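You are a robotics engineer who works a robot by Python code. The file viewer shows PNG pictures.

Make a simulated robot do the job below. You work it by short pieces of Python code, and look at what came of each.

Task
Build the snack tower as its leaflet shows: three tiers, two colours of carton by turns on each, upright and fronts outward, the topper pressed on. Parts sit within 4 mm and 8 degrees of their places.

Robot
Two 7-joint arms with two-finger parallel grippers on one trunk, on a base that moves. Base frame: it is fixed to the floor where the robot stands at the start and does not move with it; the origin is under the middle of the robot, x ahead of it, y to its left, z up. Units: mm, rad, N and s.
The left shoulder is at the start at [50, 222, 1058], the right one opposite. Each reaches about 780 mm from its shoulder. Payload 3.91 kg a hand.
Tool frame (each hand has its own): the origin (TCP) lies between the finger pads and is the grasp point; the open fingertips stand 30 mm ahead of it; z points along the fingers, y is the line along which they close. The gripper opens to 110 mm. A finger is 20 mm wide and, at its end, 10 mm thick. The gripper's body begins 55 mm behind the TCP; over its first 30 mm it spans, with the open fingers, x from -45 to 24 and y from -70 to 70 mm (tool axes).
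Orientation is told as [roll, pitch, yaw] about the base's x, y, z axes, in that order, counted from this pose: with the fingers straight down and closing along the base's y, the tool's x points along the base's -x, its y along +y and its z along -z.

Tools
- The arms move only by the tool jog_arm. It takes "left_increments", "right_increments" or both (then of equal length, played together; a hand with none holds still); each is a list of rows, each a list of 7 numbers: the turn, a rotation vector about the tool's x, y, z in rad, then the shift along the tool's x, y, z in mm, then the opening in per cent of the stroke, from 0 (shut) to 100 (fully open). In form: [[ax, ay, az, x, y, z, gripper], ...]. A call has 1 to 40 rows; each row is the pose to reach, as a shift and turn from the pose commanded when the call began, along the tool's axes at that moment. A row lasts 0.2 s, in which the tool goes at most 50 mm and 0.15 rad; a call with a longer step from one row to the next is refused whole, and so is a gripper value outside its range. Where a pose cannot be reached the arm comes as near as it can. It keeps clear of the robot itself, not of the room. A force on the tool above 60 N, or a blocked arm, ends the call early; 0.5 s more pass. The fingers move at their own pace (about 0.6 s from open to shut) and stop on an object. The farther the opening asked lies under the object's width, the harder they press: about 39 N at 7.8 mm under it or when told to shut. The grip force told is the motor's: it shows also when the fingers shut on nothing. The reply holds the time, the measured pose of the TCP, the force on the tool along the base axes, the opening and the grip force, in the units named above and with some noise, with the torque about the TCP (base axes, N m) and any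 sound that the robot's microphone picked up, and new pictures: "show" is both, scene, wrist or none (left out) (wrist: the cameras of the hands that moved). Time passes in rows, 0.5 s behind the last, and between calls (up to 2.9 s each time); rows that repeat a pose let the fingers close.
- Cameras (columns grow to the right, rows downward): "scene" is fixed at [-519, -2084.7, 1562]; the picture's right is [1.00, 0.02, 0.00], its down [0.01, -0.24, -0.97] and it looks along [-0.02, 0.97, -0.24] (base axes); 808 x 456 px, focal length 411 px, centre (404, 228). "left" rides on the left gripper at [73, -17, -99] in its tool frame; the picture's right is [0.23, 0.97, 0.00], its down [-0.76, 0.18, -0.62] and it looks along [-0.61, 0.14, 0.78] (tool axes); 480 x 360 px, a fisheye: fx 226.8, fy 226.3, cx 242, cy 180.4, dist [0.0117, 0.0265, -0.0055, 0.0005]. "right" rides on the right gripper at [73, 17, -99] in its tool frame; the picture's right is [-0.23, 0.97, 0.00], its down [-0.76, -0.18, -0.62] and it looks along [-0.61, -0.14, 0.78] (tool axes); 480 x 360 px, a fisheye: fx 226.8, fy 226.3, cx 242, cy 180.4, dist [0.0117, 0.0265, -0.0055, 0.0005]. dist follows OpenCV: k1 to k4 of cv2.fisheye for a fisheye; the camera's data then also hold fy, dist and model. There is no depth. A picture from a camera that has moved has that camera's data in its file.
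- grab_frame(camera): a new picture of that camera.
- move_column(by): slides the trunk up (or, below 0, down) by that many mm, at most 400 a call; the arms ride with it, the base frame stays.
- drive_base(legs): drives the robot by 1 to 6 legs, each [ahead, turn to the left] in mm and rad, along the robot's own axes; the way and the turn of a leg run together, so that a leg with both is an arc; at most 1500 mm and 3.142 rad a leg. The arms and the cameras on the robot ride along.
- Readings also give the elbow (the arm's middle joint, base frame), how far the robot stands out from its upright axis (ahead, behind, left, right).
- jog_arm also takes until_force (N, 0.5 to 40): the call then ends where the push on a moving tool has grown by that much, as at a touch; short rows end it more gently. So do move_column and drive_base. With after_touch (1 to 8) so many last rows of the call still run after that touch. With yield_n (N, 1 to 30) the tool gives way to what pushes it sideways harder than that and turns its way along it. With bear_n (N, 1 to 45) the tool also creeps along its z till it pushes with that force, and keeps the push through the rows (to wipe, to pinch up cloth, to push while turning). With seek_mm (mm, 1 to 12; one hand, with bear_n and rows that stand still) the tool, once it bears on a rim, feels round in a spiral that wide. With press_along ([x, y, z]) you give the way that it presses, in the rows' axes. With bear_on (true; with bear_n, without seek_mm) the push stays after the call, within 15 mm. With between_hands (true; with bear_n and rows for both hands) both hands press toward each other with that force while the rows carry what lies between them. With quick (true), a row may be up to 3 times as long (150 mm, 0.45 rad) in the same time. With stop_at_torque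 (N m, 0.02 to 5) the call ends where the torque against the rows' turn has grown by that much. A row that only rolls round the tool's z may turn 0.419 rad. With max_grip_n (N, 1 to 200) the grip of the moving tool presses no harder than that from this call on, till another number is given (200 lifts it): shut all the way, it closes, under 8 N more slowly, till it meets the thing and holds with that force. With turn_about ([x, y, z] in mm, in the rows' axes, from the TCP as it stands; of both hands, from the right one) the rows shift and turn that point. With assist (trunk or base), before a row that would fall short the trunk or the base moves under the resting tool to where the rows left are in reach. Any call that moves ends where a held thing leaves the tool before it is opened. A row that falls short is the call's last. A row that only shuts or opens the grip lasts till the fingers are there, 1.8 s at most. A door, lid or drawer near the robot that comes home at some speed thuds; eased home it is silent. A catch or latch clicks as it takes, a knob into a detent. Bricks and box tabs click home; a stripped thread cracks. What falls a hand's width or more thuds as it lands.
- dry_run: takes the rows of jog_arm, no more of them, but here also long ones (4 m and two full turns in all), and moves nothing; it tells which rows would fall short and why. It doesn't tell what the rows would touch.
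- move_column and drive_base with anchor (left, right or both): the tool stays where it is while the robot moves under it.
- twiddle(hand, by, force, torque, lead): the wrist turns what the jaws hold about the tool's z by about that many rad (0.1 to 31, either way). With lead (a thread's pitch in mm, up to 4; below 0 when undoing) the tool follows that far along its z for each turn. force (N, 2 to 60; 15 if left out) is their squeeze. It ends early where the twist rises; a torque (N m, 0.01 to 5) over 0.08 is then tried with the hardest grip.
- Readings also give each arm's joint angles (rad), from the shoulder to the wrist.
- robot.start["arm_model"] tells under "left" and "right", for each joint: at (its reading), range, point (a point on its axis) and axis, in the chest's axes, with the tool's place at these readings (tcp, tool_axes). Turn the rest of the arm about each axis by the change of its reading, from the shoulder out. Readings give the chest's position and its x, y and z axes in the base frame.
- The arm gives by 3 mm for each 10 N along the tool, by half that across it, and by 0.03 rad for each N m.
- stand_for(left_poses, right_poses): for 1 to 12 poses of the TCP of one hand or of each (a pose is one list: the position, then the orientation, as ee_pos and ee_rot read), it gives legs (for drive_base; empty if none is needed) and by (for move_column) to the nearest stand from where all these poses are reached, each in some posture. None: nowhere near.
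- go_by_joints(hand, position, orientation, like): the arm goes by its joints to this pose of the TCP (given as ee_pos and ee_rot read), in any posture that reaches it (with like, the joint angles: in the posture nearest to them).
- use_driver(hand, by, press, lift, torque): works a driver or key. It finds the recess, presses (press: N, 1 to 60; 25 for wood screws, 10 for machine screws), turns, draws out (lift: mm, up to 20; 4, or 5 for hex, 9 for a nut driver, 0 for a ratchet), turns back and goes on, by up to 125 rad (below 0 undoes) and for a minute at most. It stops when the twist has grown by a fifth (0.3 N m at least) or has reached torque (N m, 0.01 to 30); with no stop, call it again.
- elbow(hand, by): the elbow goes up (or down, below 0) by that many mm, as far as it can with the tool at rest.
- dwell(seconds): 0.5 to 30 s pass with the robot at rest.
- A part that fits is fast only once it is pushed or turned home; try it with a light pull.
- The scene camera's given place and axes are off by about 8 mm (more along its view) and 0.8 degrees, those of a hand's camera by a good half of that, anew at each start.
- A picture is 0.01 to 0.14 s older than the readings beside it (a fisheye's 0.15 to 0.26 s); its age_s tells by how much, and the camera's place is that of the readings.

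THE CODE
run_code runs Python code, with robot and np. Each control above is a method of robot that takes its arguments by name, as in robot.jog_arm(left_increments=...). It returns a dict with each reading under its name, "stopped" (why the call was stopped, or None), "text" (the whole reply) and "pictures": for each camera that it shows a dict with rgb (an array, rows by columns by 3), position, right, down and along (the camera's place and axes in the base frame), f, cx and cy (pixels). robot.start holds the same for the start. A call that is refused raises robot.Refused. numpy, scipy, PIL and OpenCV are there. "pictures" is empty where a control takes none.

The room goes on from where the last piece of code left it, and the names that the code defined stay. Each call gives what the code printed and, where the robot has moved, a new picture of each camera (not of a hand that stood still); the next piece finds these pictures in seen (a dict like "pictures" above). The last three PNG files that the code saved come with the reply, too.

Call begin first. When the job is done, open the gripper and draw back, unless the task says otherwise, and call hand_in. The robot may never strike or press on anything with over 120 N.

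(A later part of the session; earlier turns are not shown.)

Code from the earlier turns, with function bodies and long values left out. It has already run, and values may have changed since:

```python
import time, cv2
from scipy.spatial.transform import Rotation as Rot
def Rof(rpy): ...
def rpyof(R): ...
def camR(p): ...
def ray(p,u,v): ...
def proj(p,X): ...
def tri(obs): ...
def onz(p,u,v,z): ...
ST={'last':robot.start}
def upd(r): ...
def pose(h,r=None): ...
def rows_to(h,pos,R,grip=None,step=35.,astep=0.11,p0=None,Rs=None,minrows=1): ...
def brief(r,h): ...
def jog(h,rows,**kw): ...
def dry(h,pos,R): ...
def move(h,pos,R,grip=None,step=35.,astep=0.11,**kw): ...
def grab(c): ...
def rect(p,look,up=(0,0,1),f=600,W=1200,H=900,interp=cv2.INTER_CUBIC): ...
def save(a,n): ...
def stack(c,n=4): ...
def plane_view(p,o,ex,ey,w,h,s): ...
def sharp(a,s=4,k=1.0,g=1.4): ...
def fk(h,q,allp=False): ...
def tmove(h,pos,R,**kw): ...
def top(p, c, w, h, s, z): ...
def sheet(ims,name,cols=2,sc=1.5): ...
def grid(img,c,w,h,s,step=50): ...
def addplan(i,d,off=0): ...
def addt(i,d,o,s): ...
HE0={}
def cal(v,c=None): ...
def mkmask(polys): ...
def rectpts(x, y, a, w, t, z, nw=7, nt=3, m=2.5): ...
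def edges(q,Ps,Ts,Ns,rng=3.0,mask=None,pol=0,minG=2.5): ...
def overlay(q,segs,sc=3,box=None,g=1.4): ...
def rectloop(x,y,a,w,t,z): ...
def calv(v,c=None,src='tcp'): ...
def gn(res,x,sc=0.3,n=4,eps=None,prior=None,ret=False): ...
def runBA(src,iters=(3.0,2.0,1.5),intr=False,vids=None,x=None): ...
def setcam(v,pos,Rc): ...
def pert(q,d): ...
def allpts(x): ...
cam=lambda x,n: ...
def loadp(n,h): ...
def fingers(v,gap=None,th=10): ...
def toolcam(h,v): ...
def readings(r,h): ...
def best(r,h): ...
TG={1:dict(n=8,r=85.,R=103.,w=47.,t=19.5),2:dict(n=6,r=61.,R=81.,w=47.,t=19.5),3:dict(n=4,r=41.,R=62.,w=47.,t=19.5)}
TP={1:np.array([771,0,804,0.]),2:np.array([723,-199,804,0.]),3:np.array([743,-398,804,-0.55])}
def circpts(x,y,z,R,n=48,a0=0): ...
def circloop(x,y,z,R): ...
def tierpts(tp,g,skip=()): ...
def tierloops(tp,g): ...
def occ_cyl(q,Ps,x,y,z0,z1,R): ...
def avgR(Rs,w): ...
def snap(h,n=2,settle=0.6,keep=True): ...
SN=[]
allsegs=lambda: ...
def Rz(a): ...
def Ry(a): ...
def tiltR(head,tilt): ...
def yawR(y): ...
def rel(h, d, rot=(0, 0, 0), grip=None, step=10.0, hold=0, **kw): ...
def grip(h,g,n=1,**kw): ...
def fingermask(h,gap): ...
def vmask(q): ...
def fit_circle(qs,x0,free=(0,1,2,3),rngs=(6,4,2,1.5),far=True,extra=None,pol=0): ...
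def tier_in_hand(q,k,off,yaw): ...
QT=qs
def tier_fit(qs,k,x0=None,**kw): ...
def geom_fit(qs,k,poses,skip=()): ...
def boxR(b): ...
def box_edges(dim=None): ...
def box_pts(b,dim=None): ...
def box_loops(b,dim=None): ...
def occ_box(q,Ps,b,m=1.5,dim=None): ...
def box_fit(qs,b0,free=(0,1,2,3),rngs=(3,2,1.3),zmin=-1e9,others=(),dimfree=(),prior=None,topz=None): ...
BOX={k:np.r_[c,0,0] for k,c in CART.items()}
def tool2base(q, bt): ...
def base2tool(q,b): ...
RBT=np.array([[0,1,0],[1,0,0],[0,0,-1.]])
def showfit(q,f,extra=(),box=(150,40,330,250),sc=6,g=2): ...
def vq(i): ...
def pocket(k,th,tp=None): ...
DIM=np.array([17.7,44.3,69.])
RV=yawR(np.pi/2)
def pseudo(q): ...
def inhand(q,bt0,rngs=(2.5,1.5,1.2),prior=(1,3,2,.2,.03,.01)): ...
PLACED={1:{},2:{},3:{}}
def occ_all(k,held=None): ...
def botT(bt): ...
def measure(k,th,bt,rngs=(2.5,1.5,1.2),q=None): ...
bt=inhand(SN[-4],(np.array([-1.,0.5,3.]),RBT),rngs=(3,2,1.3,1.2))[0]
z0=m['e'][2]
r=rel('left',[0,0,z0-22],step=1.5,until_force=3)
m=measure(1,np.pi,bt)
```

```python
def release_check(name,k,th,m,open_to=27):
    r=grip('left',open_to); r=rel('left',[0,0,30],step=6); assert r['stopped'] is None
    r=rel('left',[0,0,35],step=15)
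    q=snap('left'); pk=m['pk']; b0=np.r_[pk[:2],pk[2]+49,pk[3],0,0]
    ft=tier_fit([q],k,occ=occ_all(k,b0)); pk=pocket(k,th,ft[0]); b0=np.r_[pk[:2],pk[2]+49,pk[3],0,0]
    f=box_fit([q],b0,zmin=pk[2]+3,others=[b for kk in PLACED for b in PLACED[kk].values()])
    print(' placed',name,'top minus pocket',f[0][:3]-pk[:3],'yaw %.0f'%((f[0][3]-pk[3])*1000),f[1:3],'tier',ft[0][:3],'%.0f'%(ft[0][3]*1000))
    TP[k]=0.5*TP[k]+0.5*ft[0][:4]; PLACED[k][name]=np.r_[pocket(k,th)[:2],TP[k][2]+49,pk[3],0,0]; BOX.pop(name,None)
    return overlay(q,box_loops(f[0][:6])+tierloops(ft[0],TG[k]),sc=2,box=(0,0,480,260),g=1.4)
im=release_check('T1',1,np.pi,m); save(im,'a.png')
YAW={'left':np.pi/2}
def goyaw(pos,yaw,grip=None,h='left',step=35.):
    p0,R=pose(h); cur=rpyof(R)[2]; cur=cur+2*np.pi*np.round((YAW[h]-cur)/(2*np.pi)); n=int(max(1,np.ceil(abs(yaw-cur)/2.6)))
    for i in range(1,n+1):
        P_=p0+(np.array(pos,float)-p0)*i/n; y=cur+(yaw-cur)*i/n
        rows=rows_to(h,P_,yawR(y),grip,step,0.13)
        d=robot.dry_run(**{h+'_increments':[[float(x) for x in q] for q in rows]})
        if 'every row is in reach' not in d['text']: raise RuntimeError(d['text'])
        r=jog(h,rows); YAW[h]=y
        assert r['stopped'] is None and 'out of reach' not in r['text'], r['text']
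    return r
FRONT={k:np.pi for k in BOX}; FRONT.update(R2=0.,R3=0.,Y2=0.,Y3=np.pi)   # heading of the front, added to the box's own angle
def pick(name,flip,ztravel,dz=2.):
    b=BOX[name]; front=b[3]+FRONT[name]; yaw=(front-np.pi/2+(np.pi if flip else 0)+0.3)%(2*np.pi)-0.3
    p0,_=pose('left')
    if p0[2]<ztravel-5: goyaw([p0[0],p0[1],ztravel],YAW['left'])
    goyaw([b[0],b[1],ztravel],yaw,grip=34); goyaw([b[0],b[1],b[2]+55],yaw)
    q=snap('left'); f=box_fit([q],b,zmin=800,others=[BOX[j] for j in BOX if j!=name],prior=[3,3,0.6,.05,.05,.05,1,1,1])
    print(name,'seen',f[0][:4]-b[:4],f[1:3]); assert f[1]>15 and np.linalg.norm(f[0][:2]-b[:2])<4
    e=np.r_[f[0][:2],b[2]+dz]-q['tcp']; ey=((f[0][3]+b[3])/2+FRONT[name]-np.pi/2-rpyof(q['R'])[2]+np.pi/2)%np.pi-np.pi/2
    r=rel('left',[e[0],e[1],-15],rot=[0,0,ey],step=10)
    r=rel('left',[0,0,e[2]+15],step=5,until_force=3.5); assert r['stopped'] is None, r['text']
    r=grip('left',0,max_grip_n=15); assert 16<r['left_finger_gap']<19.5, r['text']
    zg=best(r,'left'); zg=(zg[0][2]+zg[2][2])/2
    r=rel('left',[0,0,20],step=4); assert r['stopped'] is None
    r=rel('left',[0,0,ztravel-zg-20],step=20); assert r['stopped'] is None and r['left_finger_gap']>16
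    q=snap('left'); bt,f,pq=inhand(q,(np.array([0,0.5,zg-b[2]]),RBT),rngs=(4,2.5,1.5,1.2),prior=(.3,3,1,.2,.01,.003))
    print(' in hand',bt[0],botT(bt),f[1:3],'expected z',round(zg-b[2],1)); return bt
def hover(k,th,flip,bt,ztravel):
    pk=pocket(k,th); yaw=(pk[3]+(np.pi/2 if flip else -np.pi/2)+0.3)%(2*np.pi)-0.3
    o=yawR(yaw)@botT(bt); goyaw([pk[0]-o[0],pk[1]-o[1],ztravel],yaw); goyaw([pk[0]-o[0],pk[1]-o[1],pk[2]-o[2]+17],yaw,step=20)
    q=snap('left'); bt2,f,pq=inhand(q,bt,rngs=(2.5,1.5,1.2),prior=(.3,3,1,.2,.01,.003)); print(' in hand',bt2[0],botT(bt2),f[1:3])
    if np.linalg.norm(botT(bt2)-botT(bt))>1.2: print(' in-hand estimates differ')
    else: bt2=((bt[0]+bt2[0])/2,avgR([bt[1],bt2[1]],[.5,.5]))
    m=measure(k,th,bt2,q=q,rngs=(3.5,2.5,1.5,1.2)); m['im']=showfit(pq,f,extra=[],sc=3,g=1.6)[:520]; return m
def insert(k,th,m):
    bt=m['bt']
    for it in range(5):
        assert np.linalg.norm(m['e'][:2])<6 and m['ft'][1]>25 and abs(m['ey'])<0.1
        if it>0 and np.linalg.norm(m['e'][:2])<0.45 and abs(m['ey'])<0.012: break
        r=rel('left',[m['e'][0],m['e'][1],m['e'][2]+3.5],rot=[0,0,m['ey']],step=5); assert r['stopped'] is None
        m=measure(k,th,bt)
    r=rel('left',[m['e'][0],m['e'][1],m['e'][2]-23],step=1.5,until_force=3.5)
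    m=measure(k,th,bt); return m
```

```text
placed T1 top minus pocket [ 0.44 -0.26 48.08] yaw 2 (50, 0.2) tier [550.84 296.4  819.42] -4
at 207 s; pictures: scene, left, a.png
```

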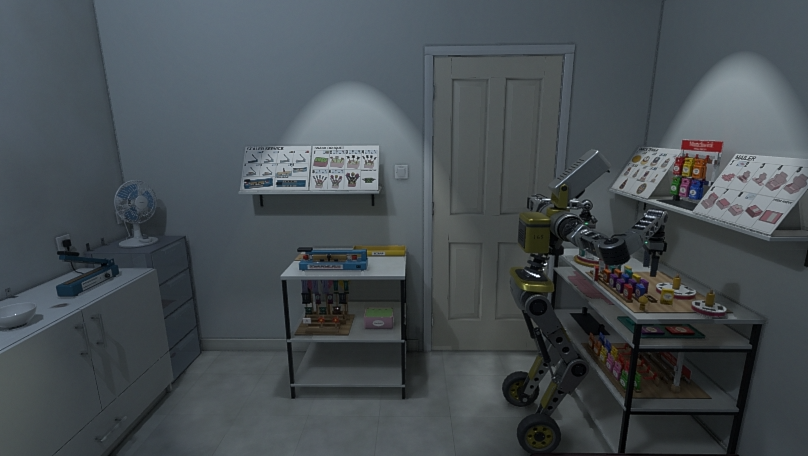

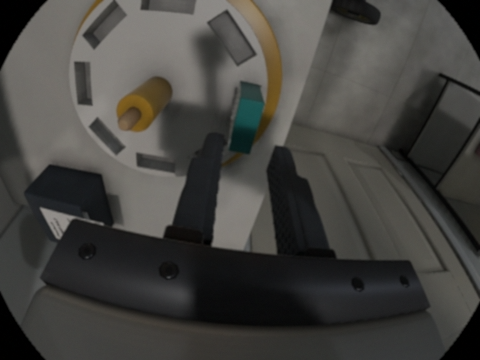

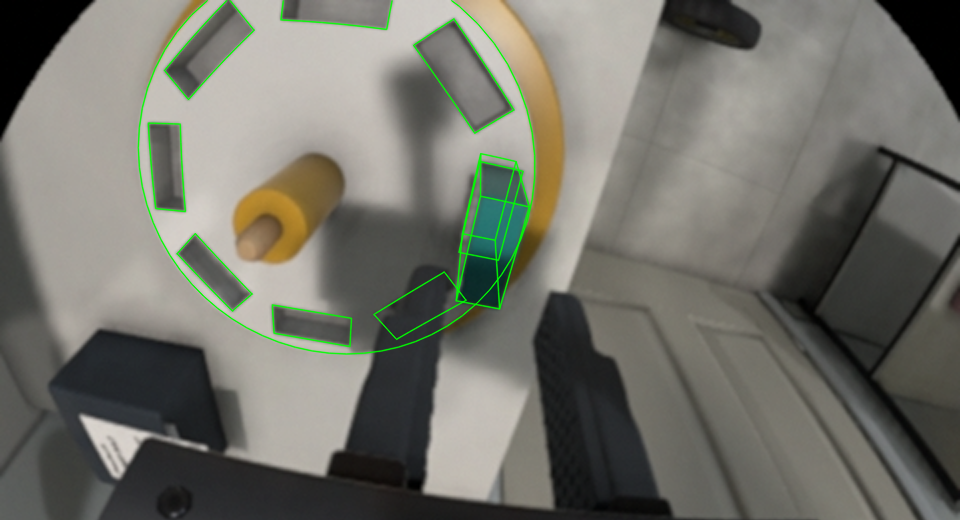

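```python
bt=pick('P1',False,965); th=np.radians(225); m=hover(1,th,False,bt,965); im=m['im']; m=insert(1,th,m)
save(im,'a.png')
```

```text
P1 seen [ 0.65 -0.34 -0.41 -0.01] (48, 0.2)
 in hand [0.93 0.37 2.72] [ 1.02  0.37 71.72] (35, 0.19) expected z 1.4
 in hand [1.25 0.18 2.55] [ 1.17  0.12 71.55] (33, 0.16)
 err [  0.41  -0.3  -15.52] yaw 2 tilt [ 1.61 -1.47] | tier [550.73 296.19 819.28] -5 107 0.07 F [0.03, -0.16, -0.38]
 err [ 0.49 -1.31 -3.97] yaw 2 tilt [ 2.18 -1.35] | tier [551.35 296.1  819.11] -4 97 0.1 F [0.49, -0.04, -0.21]
 err [ 0.39 -0.28 -3.01] yaw 2 tilt [ 2.5  -0.78] | tier [550.93 296.29 819.1 ] -5 95 0.11 F [0.31, 0.13, -0.14]
 err [ 0.27  0.75 -3.93] yaw -7 tilt [ 2.93 -0.17] | tier [551.03 296.29 818.74] -5 97 0.1 F [0.07, 0.05, -0.36]
 err [ 0.41 -0.29 -3.75] yaw 2 tilt [ 2.33 -1.96] | tier [551.08 296.04 818.86] -4 95 0.1 F [-0.13, -0.2, -0.04]
 err [-0.66 -0.26 -3.85] yaw 2 tilt [ 1.91 -0.64] | tier [550.55 296.42 818.88] -4 99 0.08 F [-0.19, -0.24, -0.29]
 err [-0.11  0.53 20.28] yaw 2 tilt [ 2.63 -1.04] | tier [551.07 296.07 818.4 ] -4 88 0.09 F [-0.01, -0.08, 0.56]
at 235 s; pictures: scene, left, a.png
```

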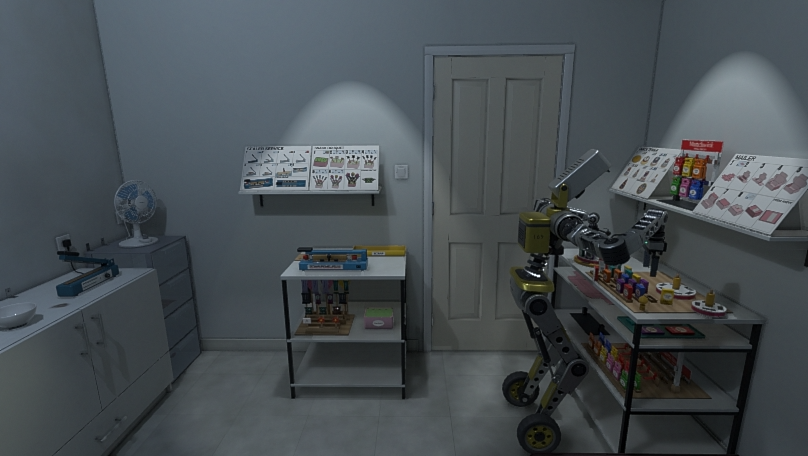

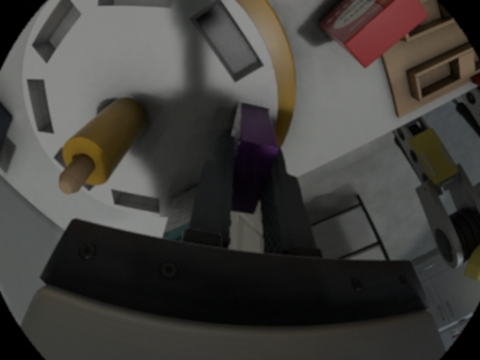

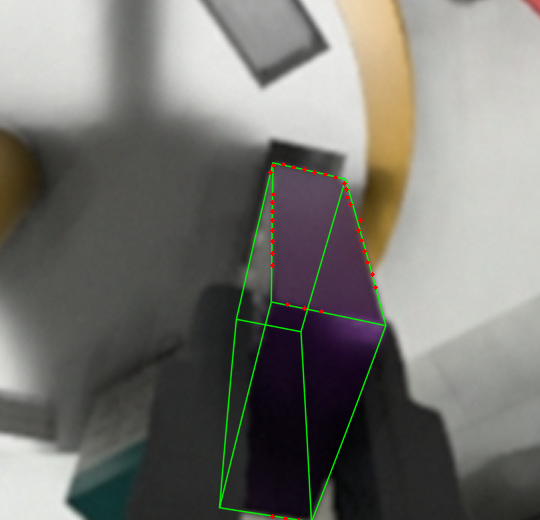

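```python
ims=[release_check('P1',1,th,m)]
def tier_fit(qs,k,x0=None,skip=(),occ=None,tilt=False,rngs=(3,2,1.3),rim=True,sig=(3,3,1.5,0.004,0.05,0.05)):
    g=TG[k]; x=np.r_[TP[k] if x0 is None else np.array(x0[:4],float),0.,0.]; free=[0,1,2,3]+([4,5] if tilt else []); xi=x.copy(); nr=72
    def pts(x):
        a=tierpts([0,0,0,x[3]],g); b=circpts(0,0,0,g['R'],n=nr); Rt=Rot.from_rotvec([x[4],x[5],0]).as_matrix()
        Ps,Ts,Ns=[np.vstack([u,v])@Rt.T for u,v in zip(a,b)]; return Ps+x[:3],Ts,Ns
    for rng in rngs:
        Ps,Ts,Ns=pts(x); M=[]
        for q in qs:
            mk=vmask(q)
            m=[np.concatenate([u,v]) for u,v in zip(edges(q,Ps[:-nr],Ts[:-nr],Ns[:-nr],rng,mk,pol=1,minG=4),edges(q,Ps[-nr:],Ts[-nr:],Ns[-nr:],rng,mk,pol=-1,minG=5))]
            m[0]&=~occ_cyl(q,Ps,x[0],x[1],x[2],x[2]+76,17.5)
            if occ: m[0]&=~occ(q,Ps)
            M.append(m)
        def res(y):
            xx=x.copy(); xx[free]=y; Ps=pts(xx)[0]
            return np.concatenate([np.sum((proj(q,Ps[m[0]])-m[1][m[0]])*m[2][m[0]],1) for q,m in zip(qs,M)])
        x[free],sd=gn(res,x[free],n=2,sc=0.2,ret=True,prior=(xi[free],np.array(sig)[free]))
    return x,len(res(x[free])),round(float(np.median(np.abs(res(x[free])))),2),sd,M
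def insert(k,th,m):
    bt=m['bt']
    for it in range(6):
        assert np.linalg.norm(m['e'][:2])<6 and m['ft'][1]>20 and abs(m['ey'])<0.1
        if it>0 and np.linalg.norm(m['e'][:2])<0.6 and abs(m['ey'])<0.012: break
        r=rel('left',np.r_[m['e'][:2]*(1 if it==0 else 0.8),m['e'][2]+3.5 if it==0 else 0],rot=[0,0,m['ey'] if abs(m['ey'])>0.008 else 0],step=5); assert r['stopped'] is None
        m=measure(k,th,bt)
    r=rel('left',np.r_[m['e'][:2]*0.5,m['e'][2]-23],step=1.5,until_force=3.5)
    m=measure(k,th,bt); return m
def do(name,k,deg,flip,zt,dz=2.,open_to=27):
    global m,th,bt
    th=np.radians(deg); bt=pick(name,flip,zt,dz); m=hover(k,th,flip,bt,zt); m=insert(k,th,m)
    assert m['e'][2]>18, 'not down'
    return release_check(name,k,th,m,open_to)
try:
    ims.append(do('T2',1,270,False,965)); ims.append(do('P2',1,315,False,965))
finally: sheet(ims,'a.png',sc=1)
```

```text
placed P1 top minus pocket [-1.11  0.13 46.79] yaw -9 (48, 0.12) tier [551.07 296.19 818.68] -4
T2 seen [ 0.32 -0.21 -0.23 -0.01] (50, 0.22)
 in hand [0.35 0.35 1.23] [ 0.77  0.25 70.23] (33, 0.17) expected z 0.9
 in hand [0.48 0.44 1.29] [ 0.61  0.38 70.29] (35, 0.09)
 err [ -0.88  -0.66 -15.67] yaw -2 tilt [ 1.2 -4.3] | tier [551.12 295.97 819.28] -4 86 0.08 F [0.5, -0.14, -0.29]
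 err [ 0.09 -0.03 -4.65] yaw -2 tilt [ 0.68 -3.62] | tier [551.54 295.07 819.31] -4 78 0.1 F [0.3, -0.18, -0.27]
 err [ 0.1   0.4  19.94] yaw -2 tilt [ 0.91 -3.81] | tier [550.47 294.86 819.25] -4 59 0.11 F [0.37, 0.01, 0.47]
 placed T2 top minus pocket [-0.26  0.1  48.81] yaw -7 (48, 0.14) tier [551.11 295.77 819.64] -3
P2 seen [ 0.87 -1.51 -0.75 -0.01] (46, 0.19)
 in hand [1.52 0.24 3.07] [ 2.13  0.18 72.07] (34, 0.19) expected z 0.9
 in hand [2.12 0.53 2.62] [ 2.57  0.64 71.62] (35, 0.16)
 err [ -0.31  -2.11 -16.86] yaw 1 tilt [  5.58 -10.79] | tier [551.65 295.33 819.68] -2 76 0.1 F [0.06, -0.05, -0.1]
 err [-0.34  1.12 -2.31] yaw 2 tilt [  4.75 -10.76] | tier [552.11 295.62 818.8 ] -3 65 0.09 F [-0.28, 0.12, -0.1]
 err [-0.37 -0.09 -2.21] yaw 1 tilt [  5.41 -10.98] | tier [551.78 295.78 819.48] -3 67 0.1 F [-0.27, 0.08, 0.22]
 err [ 0.56 -0.28 20.07] yaw -0 tilt [ 4.54 -9.8 ] | tier [552.1  295.19 819.08] -3 55 0.1 F [-0.11, -0.16, 0.3]
 placed P2 top minus pocket [-0.74  0.46 48.09] yaw -12 (44, 0.14) tier [551.75 295.13 819.58] -4
at 295 s; pictures: scene, left, a.png
```

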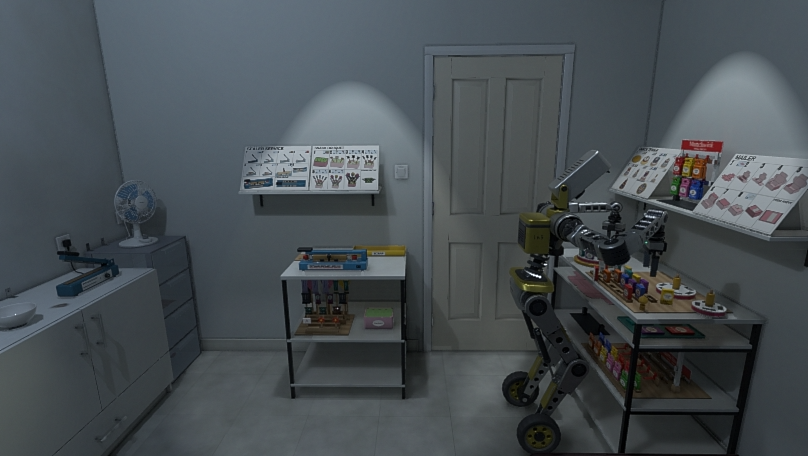

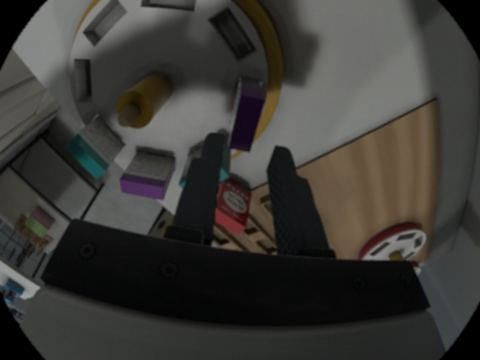

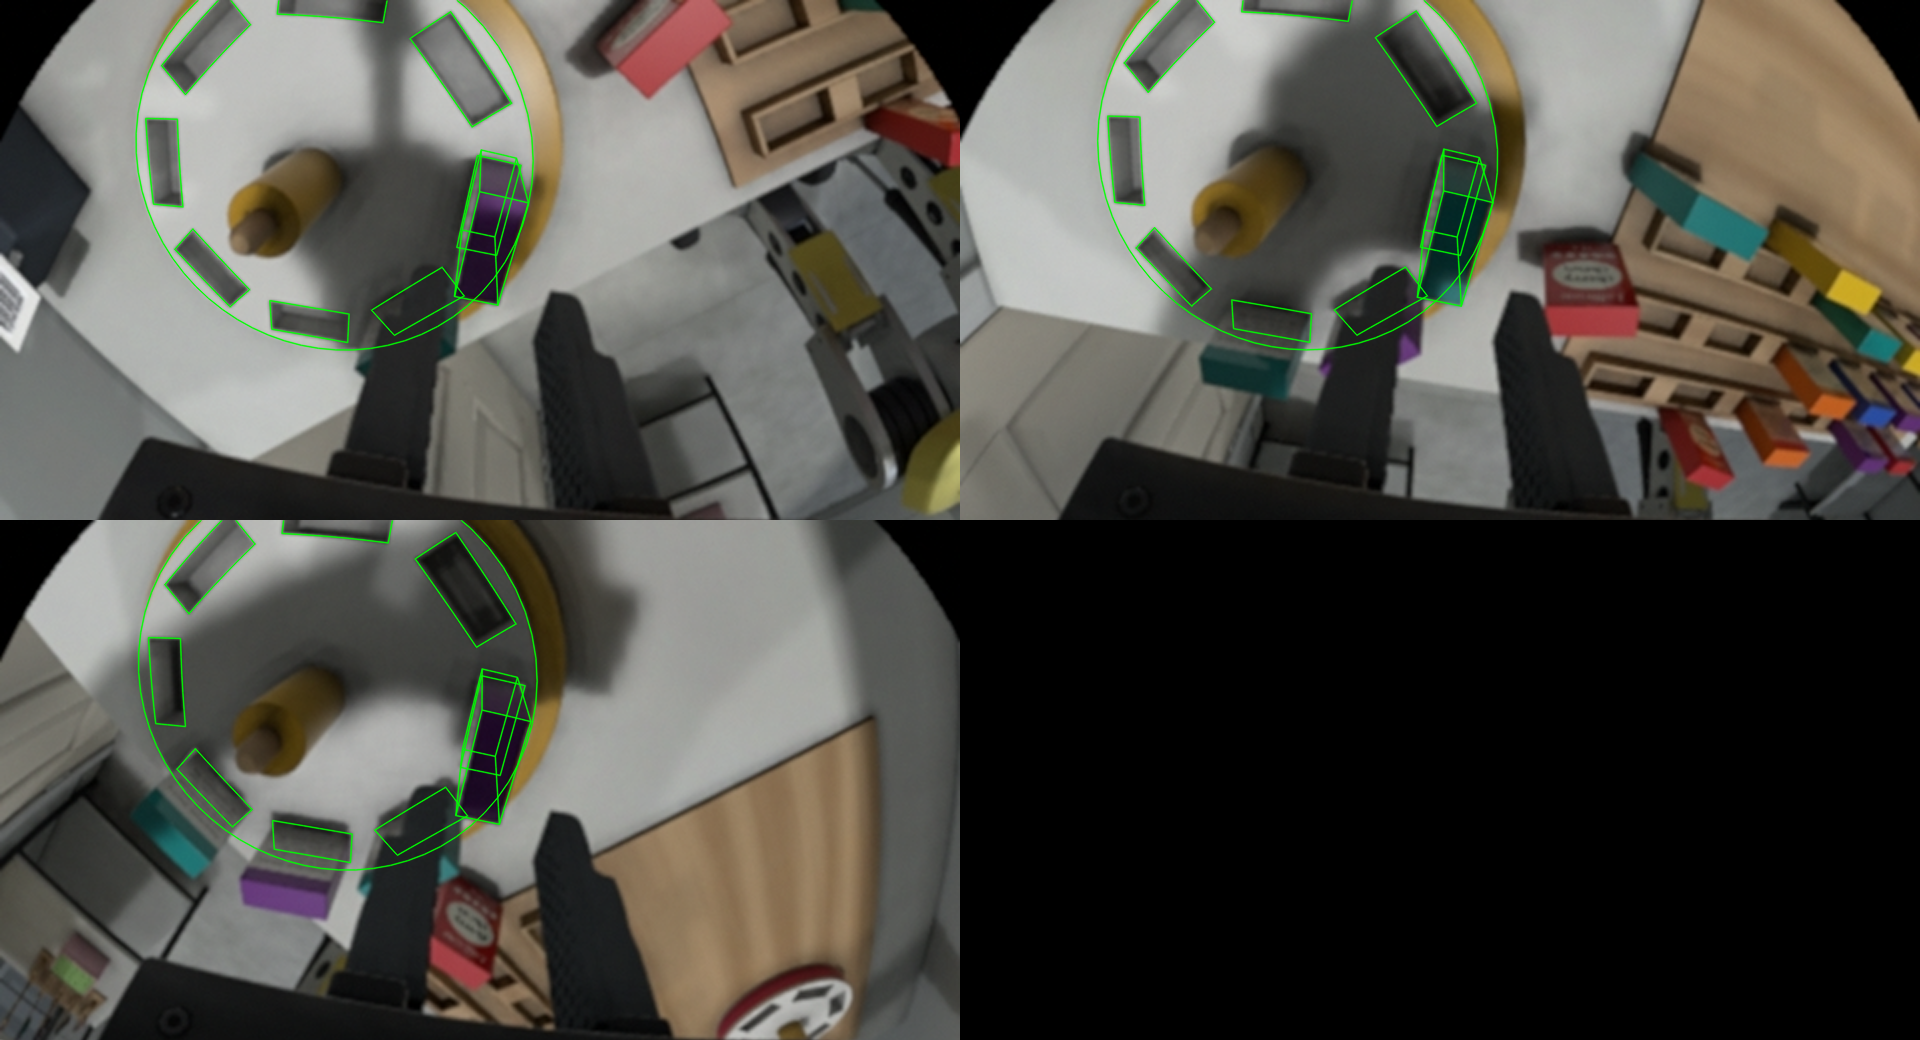

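```python
ims=[]
try:
    ims.append(do('T3',1,0,False,962)); ims.append(do('P3',1,45,False,962))
finally:
    if ims: sheet(ims,'a.png',sc=1)
    print(ST['last']['left_joint angles'])
```

```text
T3 seen [ 1.11  0.    0.3  -0.02] (52, 0.17)
 in hand [-1.72  0.12  2.15] [-1.79 -0.01 71.15] (30, 0.21) expected z 2.3
 in hand [-1.45  0.26  1.97] [-1.77  0.17 70.97] (33, 0.16)
 err [  1.32   0.39 -15.79] yaw 4 tilt [-0.95  8.03] | tier [551.82 295.84 819.32] -2 54 0.08 F [0.16, 0.3, 0.09]
 err [ 0.49  0.04 -3.63] yaw 5 tilt [-0.58  9.05] | tier [551.78 295.7  819.28] -3 51 0.1 F [0.18, 0.09, -0.27]
 err [ 0.42 -0.63 19.95] yaw 4 tilt [-0.54  8.81] | tier [551.1  296.17 819.34] -2 46 0.13 F [-0.05, 0.08, 0.68]
 placed T3 top minus pocket [-0.22  0.21 49.01] yaw -7 (46, 0.23) tier [551.94 295.54 819.3 ] -2
P3 seen [ 0.7  -0.96  0.02 -0.01] (49, 0.17)
 in hand [-1.88  0.47  3.32] [-1.4   0.49 72.32] (33, 0.14) expected z 2.3
 in hand [-1.31  0.55  2.82] [-0.89  0.67 71.82] (30, 0.13)
 err [  0.25   0.75 -16.74] yaw 0 tilt [5.05 8.77] | tier [551.66 296.69 819.93] -2 40 0.09 F [0.0, -0.38, -0.58]
 err [ 1.1  -0.34 -4.69] yaw 0 tilt [4.44 9.93] | tier [551.79 296.78 818.87] -3 36 0.14 F [-0.08, 0.08, -0.34]
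 err [-0.09 -0.22 -4.92] yaw -1 tilt [5.6  8.44] | tier [551.5  296.88 819.35] -3 37 0.08 F [0.03, -0.15, -0.51]
 err [ 0.76  0.55 20.74] yaw 1 tilt [4.81 8.35] | tier [552.01 296.37 820.01] -1 36 0.15 F [0.2, -0.09, 0.07]
 placed P3 top minus pocket [-0.56 -1.03 47.64] yaw -11 (49, 0.19) tier [551.71 296.3  819.81] -3
[1.337, 1.037, -1.176, 0.979, -1.78, 1.667, 2.264]
at 364 s; pictures: scene, left, a.png
```

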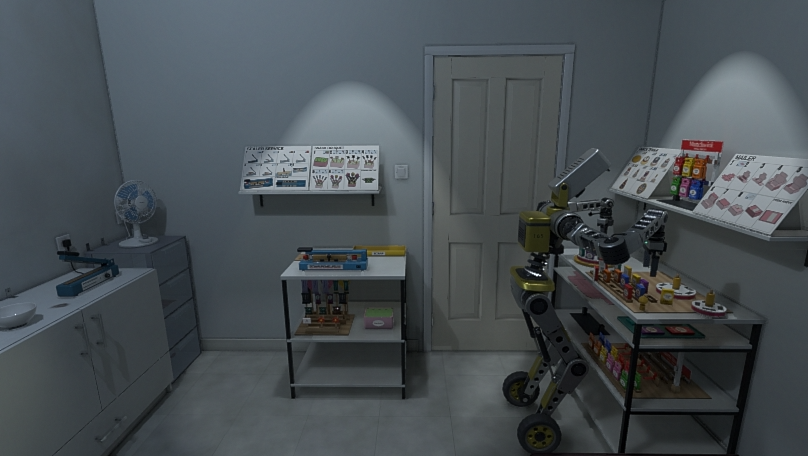

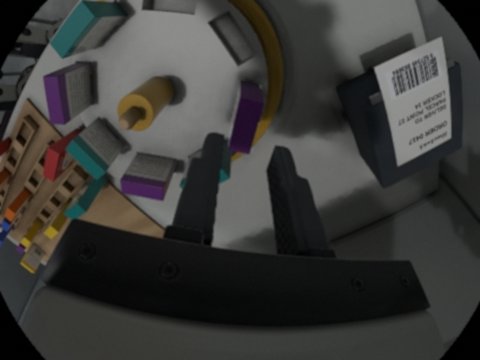

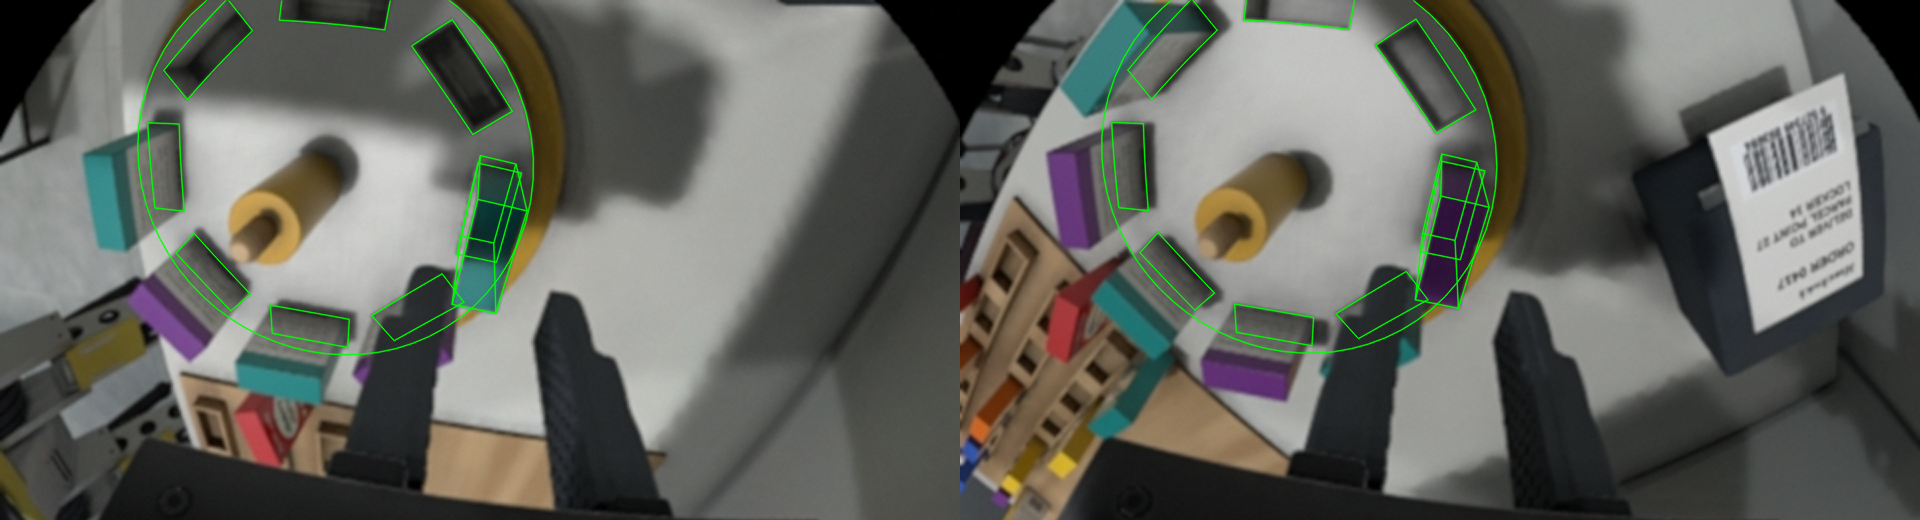

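```python
for q in QT:
    t_=tier_fit([q],1)[0]; c=fit_circle([q],[t_[0],t_[1],t_[2]-25.2,119.4],free=(0,1,3),rngs=(2,1.3),far=False,extra=lambda q,Ps:~occ_cyl(q,Ps,t_[0],t_[1],t_[2]-25,t_[2],104)); print(c[0]-[*t_[:3],0],c[1:])
EXTRA={1:[(-25.2,119.4,104.)],2:[],3:[]}
def tier_fit(qs,k,x0=None,skip=(),occ=None,tilt=False,rngs=(3,2,1.3),sig=(3,3,1.5,0.004,0.05,0.05),extra=True):
    g=TG[k]; x=np.r_[TP[k] if x0 is None else np.array(x0[:4],float),0.,0.]; free=[0,1,2,3]+([4,5] if tilt else []); xi=x.copy(); nr=72; EX=EXTRA[k] if extra else []
    def pts(x):
        parts=[tierpts([0,0,0,x[3]],g),circpts(0,0,0,g['R'],n=nr)]+[circpts(0,0,dz,R_,n=nr) for dz,R_,_ in EX]; Rt=Rot.from_rotvec([x[4],x[5],0]).as_matrix()
        return [(a@Rt.T+x[:3],b@Rt.T,c@Rt.T) for a,b,c in parts]
    for rng in rngs:
        parts=pts(x); Ps=np.vstack([p[0] for p in parts]); M=[]
        for q in qs:
            mk=vmask(q); ms=[edges(q,*parts[0],rng,mk,pol=1,minG=4),edges(q,*parts[1],rng,mk,pol=-1,minG=5)]
            for p_,(dz,R_,Ro) in zip(parts[2:],EX):
                mm=edges(q,*p_,rng,mk,minG=5); mm[0][:]&=~occ_cyl(q,p_[0],x[0],x[1],x[2]-25,x[2],Ro); ms.append(mm)
            m=[np.concatenate([a[i] for a in ms]) for i in range(4)]
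            m[0]&=~occ_cyl(q,Ps,x[0],x[1],x[2],x[2]+76,17.5)
            if occ: m[0]&=~occ(q,Ps)
            M.append(m)
        def res(y):
            xx=x.copy(); xx[free]=y; Ps=np.vstack([p[0] for p in pts(xx)])
            return np.concatenate([np.sum((proj(q,Ps[m[0]])-m[1][m[0]])*m[2][m[0]],1) for q,m in zip(qs,M)])
        x[free],sd=gn(res,x[free],n=2,sc=0.2,ret=True,prior=(xi[free],np.array(sig)[free]))
    return x,len(res(x[free])),round(float(np.median(np.abs(res(x[free])))),2),sd,M
for q in QT+SN[-1:]: print(tier_fit([q],1,occ=occ_all(1) if q is SN[-1] else None)[:3],tier_fit([q],1,extra=False,occ=occ_all(1) if q is SN[-1] else None)[:3])
```

```text
[ -0.34   0.17 -25.2  119.32] (82, np.float64(0.09880922676819276))
[  0.05   0.29 -25.2  119.03] (44, np.float64(0.06540520378838294))
[  0.01   0.55 -25.2  119.04] (45, np.float64(0.09490888479301626))
[ -0.17   0.34 -25.2  118.82] (46, np.float64(0.10591809858994264))
(array([553.01, 296.46, 819.78,  -0.  ,   0.  ,   0.  ]), 215, 0.07) (array([553.04, 296.45, 819.82,  -0.  ,   0.  ,   0.  ]), 166, 0.07)
(array([551.53, 296.59, 819.29,  -0.  ,   0.  ,   0.  ]), 181, 0.1) (array([551.55, 296.58, 819.35,  -0.  ,   0.  ,   0.  ]), 154, 0.08)
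(array([550.11, 296.3 , 818.74,  -0.  ,   0.  ,   0.  ]), 188, 0.09) (array([550.1 , 296.29, 818.79,  -0.  ,   0.  ,   0.  ]), 161, 0.08)
(array([551.44, 296.52, 818.97,  -0.  ,   0.  ,   0.  ]), 199, 0.08) (array([551.42, 296.52, 819.02,  -0.  ,   0.  ,   0.  ]), 170, 0.07)
(array([551.53, 296.26, 819.3 ,  -0.  ,   0.  ,   0.  ]), 52, 0.16) (array([551.71, 296.31, 819.84,  -0.  ,   0.  ,   0.  ]), 36, 0.1)
at 364 s; pictures: none, as the robot has not moved
```

```python
EXTRA[1]=[(-25.2,119.0,104.)]
ims=[]
try:
    ims.append(do('P4',1,135,False,962)); ims.append(do('T4',1,90,True,962))
finally:
    if ims: sheet(ims,'a.png',sc=1)
    print(ST['last']['left_joint angles'])
```

```text
P4 seen [ 0.81  0.02  0.12 -0.01] (48, 0.22)
 in hand [0.44 0.46 4.34] [ 0.68  0.4  73.34] (34, 0.22) expected z 4.1
 in hand [-0.77  0.99  5.59] [-1.03  1.06 74.59] (28, 0.11)
 in-hand estimates differ
 err [ -1.93  -1.7  -13.95] yaw 1 tilt [-1.62 -4.77] | tier [550.89 296.57 820.3 ] -2 21 0.06 F [-0.24, -0.08, -0.43]
 err [-0.44  0.94 -4.06] yaw -1 tilt [-1.64 -5.34] | tier [550.36 295.91 820.88] -3 19 0.1 F [0.0, 0.01, -0.41]
[1.197, 1.487, -1.318, 1.571, -1.597, 1.447, -2.276]
Traceback (most recent call last):
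  File "code52", line 5, in <module>
    ims.append(do('P4',1,135,False,962)); ims.append(do('T4',1,90,True,962))
               ~~^^^^^^^^^^^^^^^^^^^^^^
  File "code49", line 32, in do
    th=np.radians(deg); bt=pick(name,flip,zt,dz); m=hover(k,th,flip,bt,zt); m=insert(k,th,m)
                                                                              ~~~~~~^^^^^^^^
  File "code49", line 24, in insert
    assert np.linalg.norm(m['e'][:2])<6 and m['ft'][1]>20 and abs(m['ey'])<0.1
           ^^^^^^^^^^^^^^^^^^^^^^^^^^^^^^^^^^^^^^^^^^^^^^^^^^^^^^^^^^^^^^^^^^^
AssertionError
at 388 s; pictures: scene, left
```

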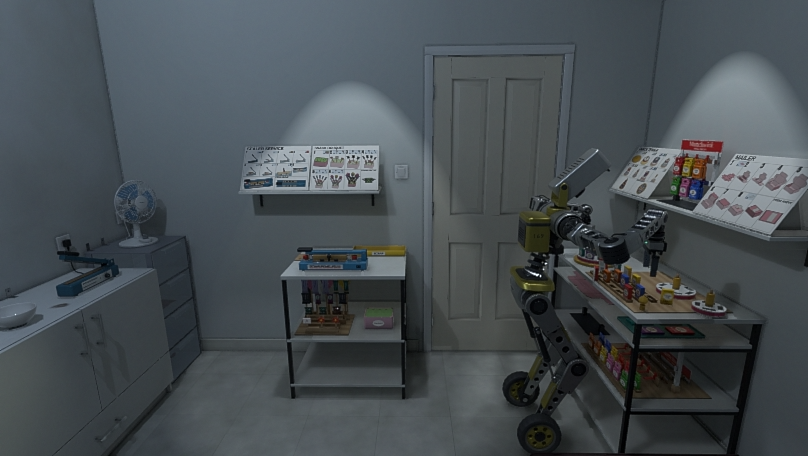

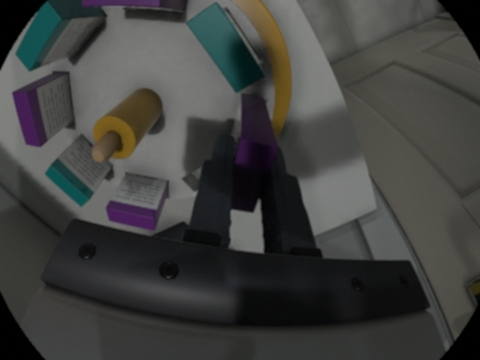

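```python
q=SN[-1]; print(bt[0]); m=measure(1,th,bt,q=q)
t_=m['ft'][0]
for n_,b in PLACED[1].items():
    f=box_fit([q],b,zmin=825,others=[m['b']]+[bb for nn,bb in PLACED[1].items() if nn!=n_],prior=[3,3,.5,.03,.05,.05,1,1,1]); print(n_,f[0][:4]-b[:4],f[1:3])
for qq in QT+[q]:
    tt=tier_fit([qq],1,occ=occ_all(1,m['b']) if qq is q else None)[0]
    c=fit_circle([qq],[tt[0],tt[1],tt[2]+54,15],free=(0,1,2) if qq is not q else (0,1),rngs=(3,2,1.3),far=False,extra=lambda q_,Ps:~occ_cyl(q_,Ps,tt[0],tt[1],tt[2]+54,tt[2]+76,8)); print(c[0]-[*tt[:3],0],c[1:])
im=overlay(q,tierloops(t_,TG[1])+box_loops(m['b'])[:0],sc=6,g=1.5); mm=m['ft'][4][0]
for p_ in mm[1][mm[0]]: cv2.circle(im,tuple(np.round((p_+.5)*6-.5).astype(int)),3,(255,0,0),-1)
save(im[:1300,300:2000],'a.png')
```

```text
[0.44 0.46 4.34]
 err [ 0.31  2.6  -5.31] yaw -1 tilt [-7.94 -1.41] | tier [550.36 295.91 820.88] -3 19 0.1 F [0.0, 0.01, -0.41]
T1 [-0.17 -1.13  0.75  0.  ] (21, 0.07)
P1 [ 0.1   0.09  0.   -0.  ] (9, 0.17)
T2 [ 0.22 -0.44 -0.19 -0.  ] (28, 0.09)
P2 [-0.3   0.83 -0.47 -0.  ] (58, 0.07)
T3 [-0.86  1.04 -0.06  0.01] (50, 0.1)
P3 [-1.93 -0.32 -0.14  0.  ] (56, 0.12)
[-0.77 -0.85 50.67 15.  ] (120, np.float64(0.17697018344151993))
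[-1.19  0.68 52.49 15.  ] (94, np.float64(0.0641703388665639))
[ 0.11  0.46 54.35 15.  ] (91, np.float64(0.12809878594637006))
[ 1.5   0.37 52.97 15.  ] (94, np.float64(0.2075942112264977))
[ 0.25  0.41 54.   15.  ] (92, np.float64(0.18200794667233183))
at 388 s; pictures: a.png
```

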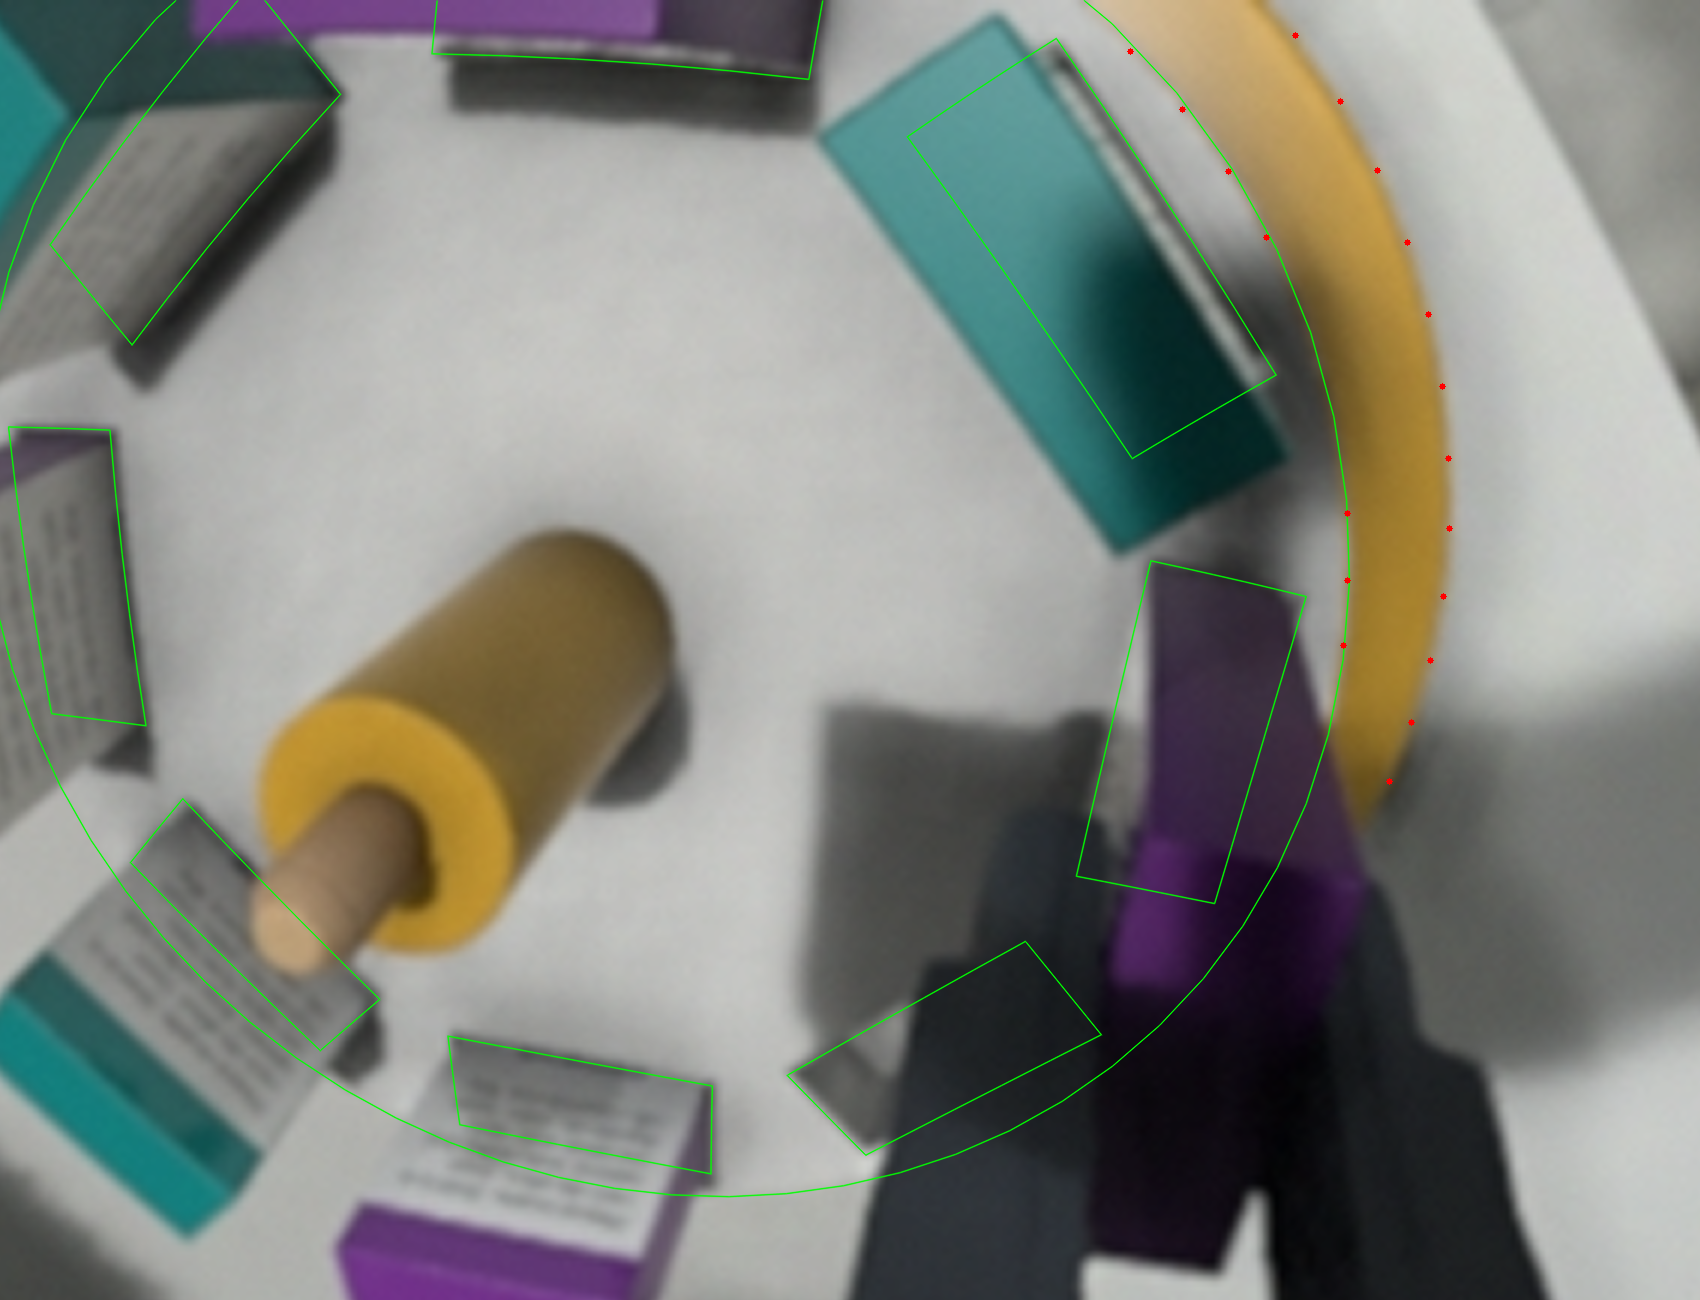

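```python
PANG={1:{'T1':180,'P1':225,'T2':270,'P2':315,'T3':0,'P3':45},2:{},3:{}}
def tier_fit(qs,k,x0=None,skip=(),occ=None,tilt=False,rngs=(3,2,1.3),sig=(3,3,1.0,0.004,0.05,0.05),extra=True,held=None):
    g=TG[k]; x=np.r_[TP[k] if x0 is None else np.array(x0[:4],float),0.,0.]; free=[0,1,2,3]+([4,5] if tilt else []); xi=x.copy(); nr=72; EX=EXTRA[k] if extra else []
    CA=list(PANG[k].values()) if extra else []
    def pts(x):
        parts=[tierpts([0,0,0,x[3]],g),circpts(0,0,0,g['R'],n=nr)]+[circpts(0,0,dz,R_,n=nr) for dz,R_,_ in EX]
        if extra:
            parts.append(circpts(0,0,53.5,15,n=24))
            for a in np.radians(CA)+x[3]: parts.append(rectpts(g['r']*np.cos(a),g['r']*np.sin(a),a,DIM[1],DIM[0],48.7,nw=5,nt=3))
        Rt=Rot.from_rotvec([x[4],x[5],0]).as_matrix()
        return [(a@Rt.T+x[:3],b@Rt.T,c@Rt.T) for a,b,c in parts]
    for rng in rngs:
        parts=pts(x); M=[]; WW=[]
        for q in qs:
            mk=vmask(q); ms=[]; ws=[]
            for j,p_ in enumerate(parts):
                if j<2+len(EX):
                    mm=edges(q,*p_,rng,mk,pol=(1,-1,0,0,0)[j],minG=4 if j==0 else 5); w=1.
                    if j>=2: mm[0][:]&=~occ_cyl(q,p_[0],x[0],x[1],x[2]-25,x[2],EX[j-2][2])
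                    mm[0][:]&=~occ_cyl(q,p_[0],x[0],x[1],x[2],x[2]+56,17)&~occ_cyl(q,p_[0],x[0],x[1],x[2]+54,x[2]+78,8)
                    if occ: mm[0][:]&=~occ(q,p_[0])
                else:
                    mm=edges(q,*p_,rng+0.7,mk,minG=5); w=0.45
                    mm[0][:]&=~occ_cyl(q,p_[0],x[0],x[1],x[2]+54,x[2]+78,8)
                    if held is not None: mm[0][:]&=~occ_box(q,p_[0],held,2.5)
                ms.append(mm); ws.append(np.full(len(p_[0]),w))
            M.append([np.concatenate([a[i] for a in ms]) for i in range(4)]); WW.append(np.concatenate(ws))
        def res(y):
            xx=x.copy(); xx[free]=y; Ps=np.vstack([p[0] for p in pts(xx)])
            return np.concatenate([np.sum((proj(q,Ps[m[0]])-m[1][m[0]])*m[2][m[0]],1)*w[m[0]] for q,m,w in zip(qs,M,WW)])
        x[free],sd=gn(res,x[free],n=2,sc=0.25,ret=True,prior=(xi[free],np.array(sig)[free]))
    return x,len(res(x[free])),round(float(np.median(np.abs(res(x[free])))),2),sd,M
def measure(k,th,bt,rngs=(2.5,1.5,1.2),q=None):
    q=q or snap('left'); b=tool2base(q,bt)
    ft=tier_fit([q],k,occ=occ_all(k,b),rngs=rngs,held=b); pk=pocket(k,th,ft[0])
    bot=b[:3]+boxR(b)@[0,0,-DIM[2]]; e=pk[:3]-bot; ey=(pk[3]-b[3]+np.pi/2)%np.pi-np.pi/2
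    print(' err',e,'yaw %.0f'%(ey*1000),'| tier',ft[0][:3],'%.0f'%(ft[0][3]*1000),ft[1],ft[2],'F',q['F'])
    return dict(q=q,bt=bt,b=b,ft=ft,e=e,ey=ey,pk=pk)
def hover(k,th,flip,bt,ztravel):
    pk=pocket(k,th); yaw=(pk[3]+(np.pi/2 if flip else -np.pi/2)+0.3)%(2*np.pi)-0.3
    o=yawR(yaw)@botT(bt); goyaw([pk[0]-o[0],pk[1]-o[1],ztravel],yaw); bts=[bt]
    ih=lambda q: inhand(q,bt,rngs=(2.5,1.5,1.2),prior=(.3,3,1,.2,.01,.003))[0]
    bts.append(ih(snap('left')))
    goyaw([pk[0]-o[0],pk[1]-o[1],pk[2]-o[2]+17],yaw,step=20)
    q=snap('left'); bts.append(ih(q)); print(' bottoms',[botT(b) for b in bts])
    bt2=bts[int(np.argsort([botT(b)[0] for b in bts])[1])]
    return measure(k,th,bt2,q=q,rngs=(3.5,2.5,1.5,1.2))
_rc=release_check
def release_check(name,k,th,m,open_to=27):
    im=_rc(name,k,th,m,open_to); PANG[k][name]=round(np.degrees(th)); return im
m=measure(1,th,bt,q=SN[-2]); m=measure(1,th,bt,q=SN[-1])
m=insert(1,th,m)
assert m['e'][2]>18
ims=[release_check('P4',1,th,m)]; sheet(ims,'a.png',sc=1,cols=1)
```

```text
err [ -1.03   0.11 -16.18] yaw 2 | tier [551.09 296.78 819.32] -1 105 0.27 F [-0.24, -0.08, -0.43]
 err [-0.06  2.41 -6.37] yaw 4 | tier [550.29 296.02 819.82] 2 103 0.16 F [0.0, 0.01, -0.41]
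 err [ 0.36 -0.33 -3.18] yaw 4 | tier [550.67 296.04 819.64] 1 89 0.23 F [-0.21, -0.12, -0.24]
 err [ 0.92 -0.26 22.09] yaw 6 | tier [551.47 296.27 820.75] 2 58 0.15 F [0.15, 0.07, 0.4]
 placed P4 top minus pocket [-0.26  0.96 46.46] yaw -8 (50, 0.17) tier [550.89 296.04 819.25] -1
at 399 s; pictures: scene, left, a.png
```

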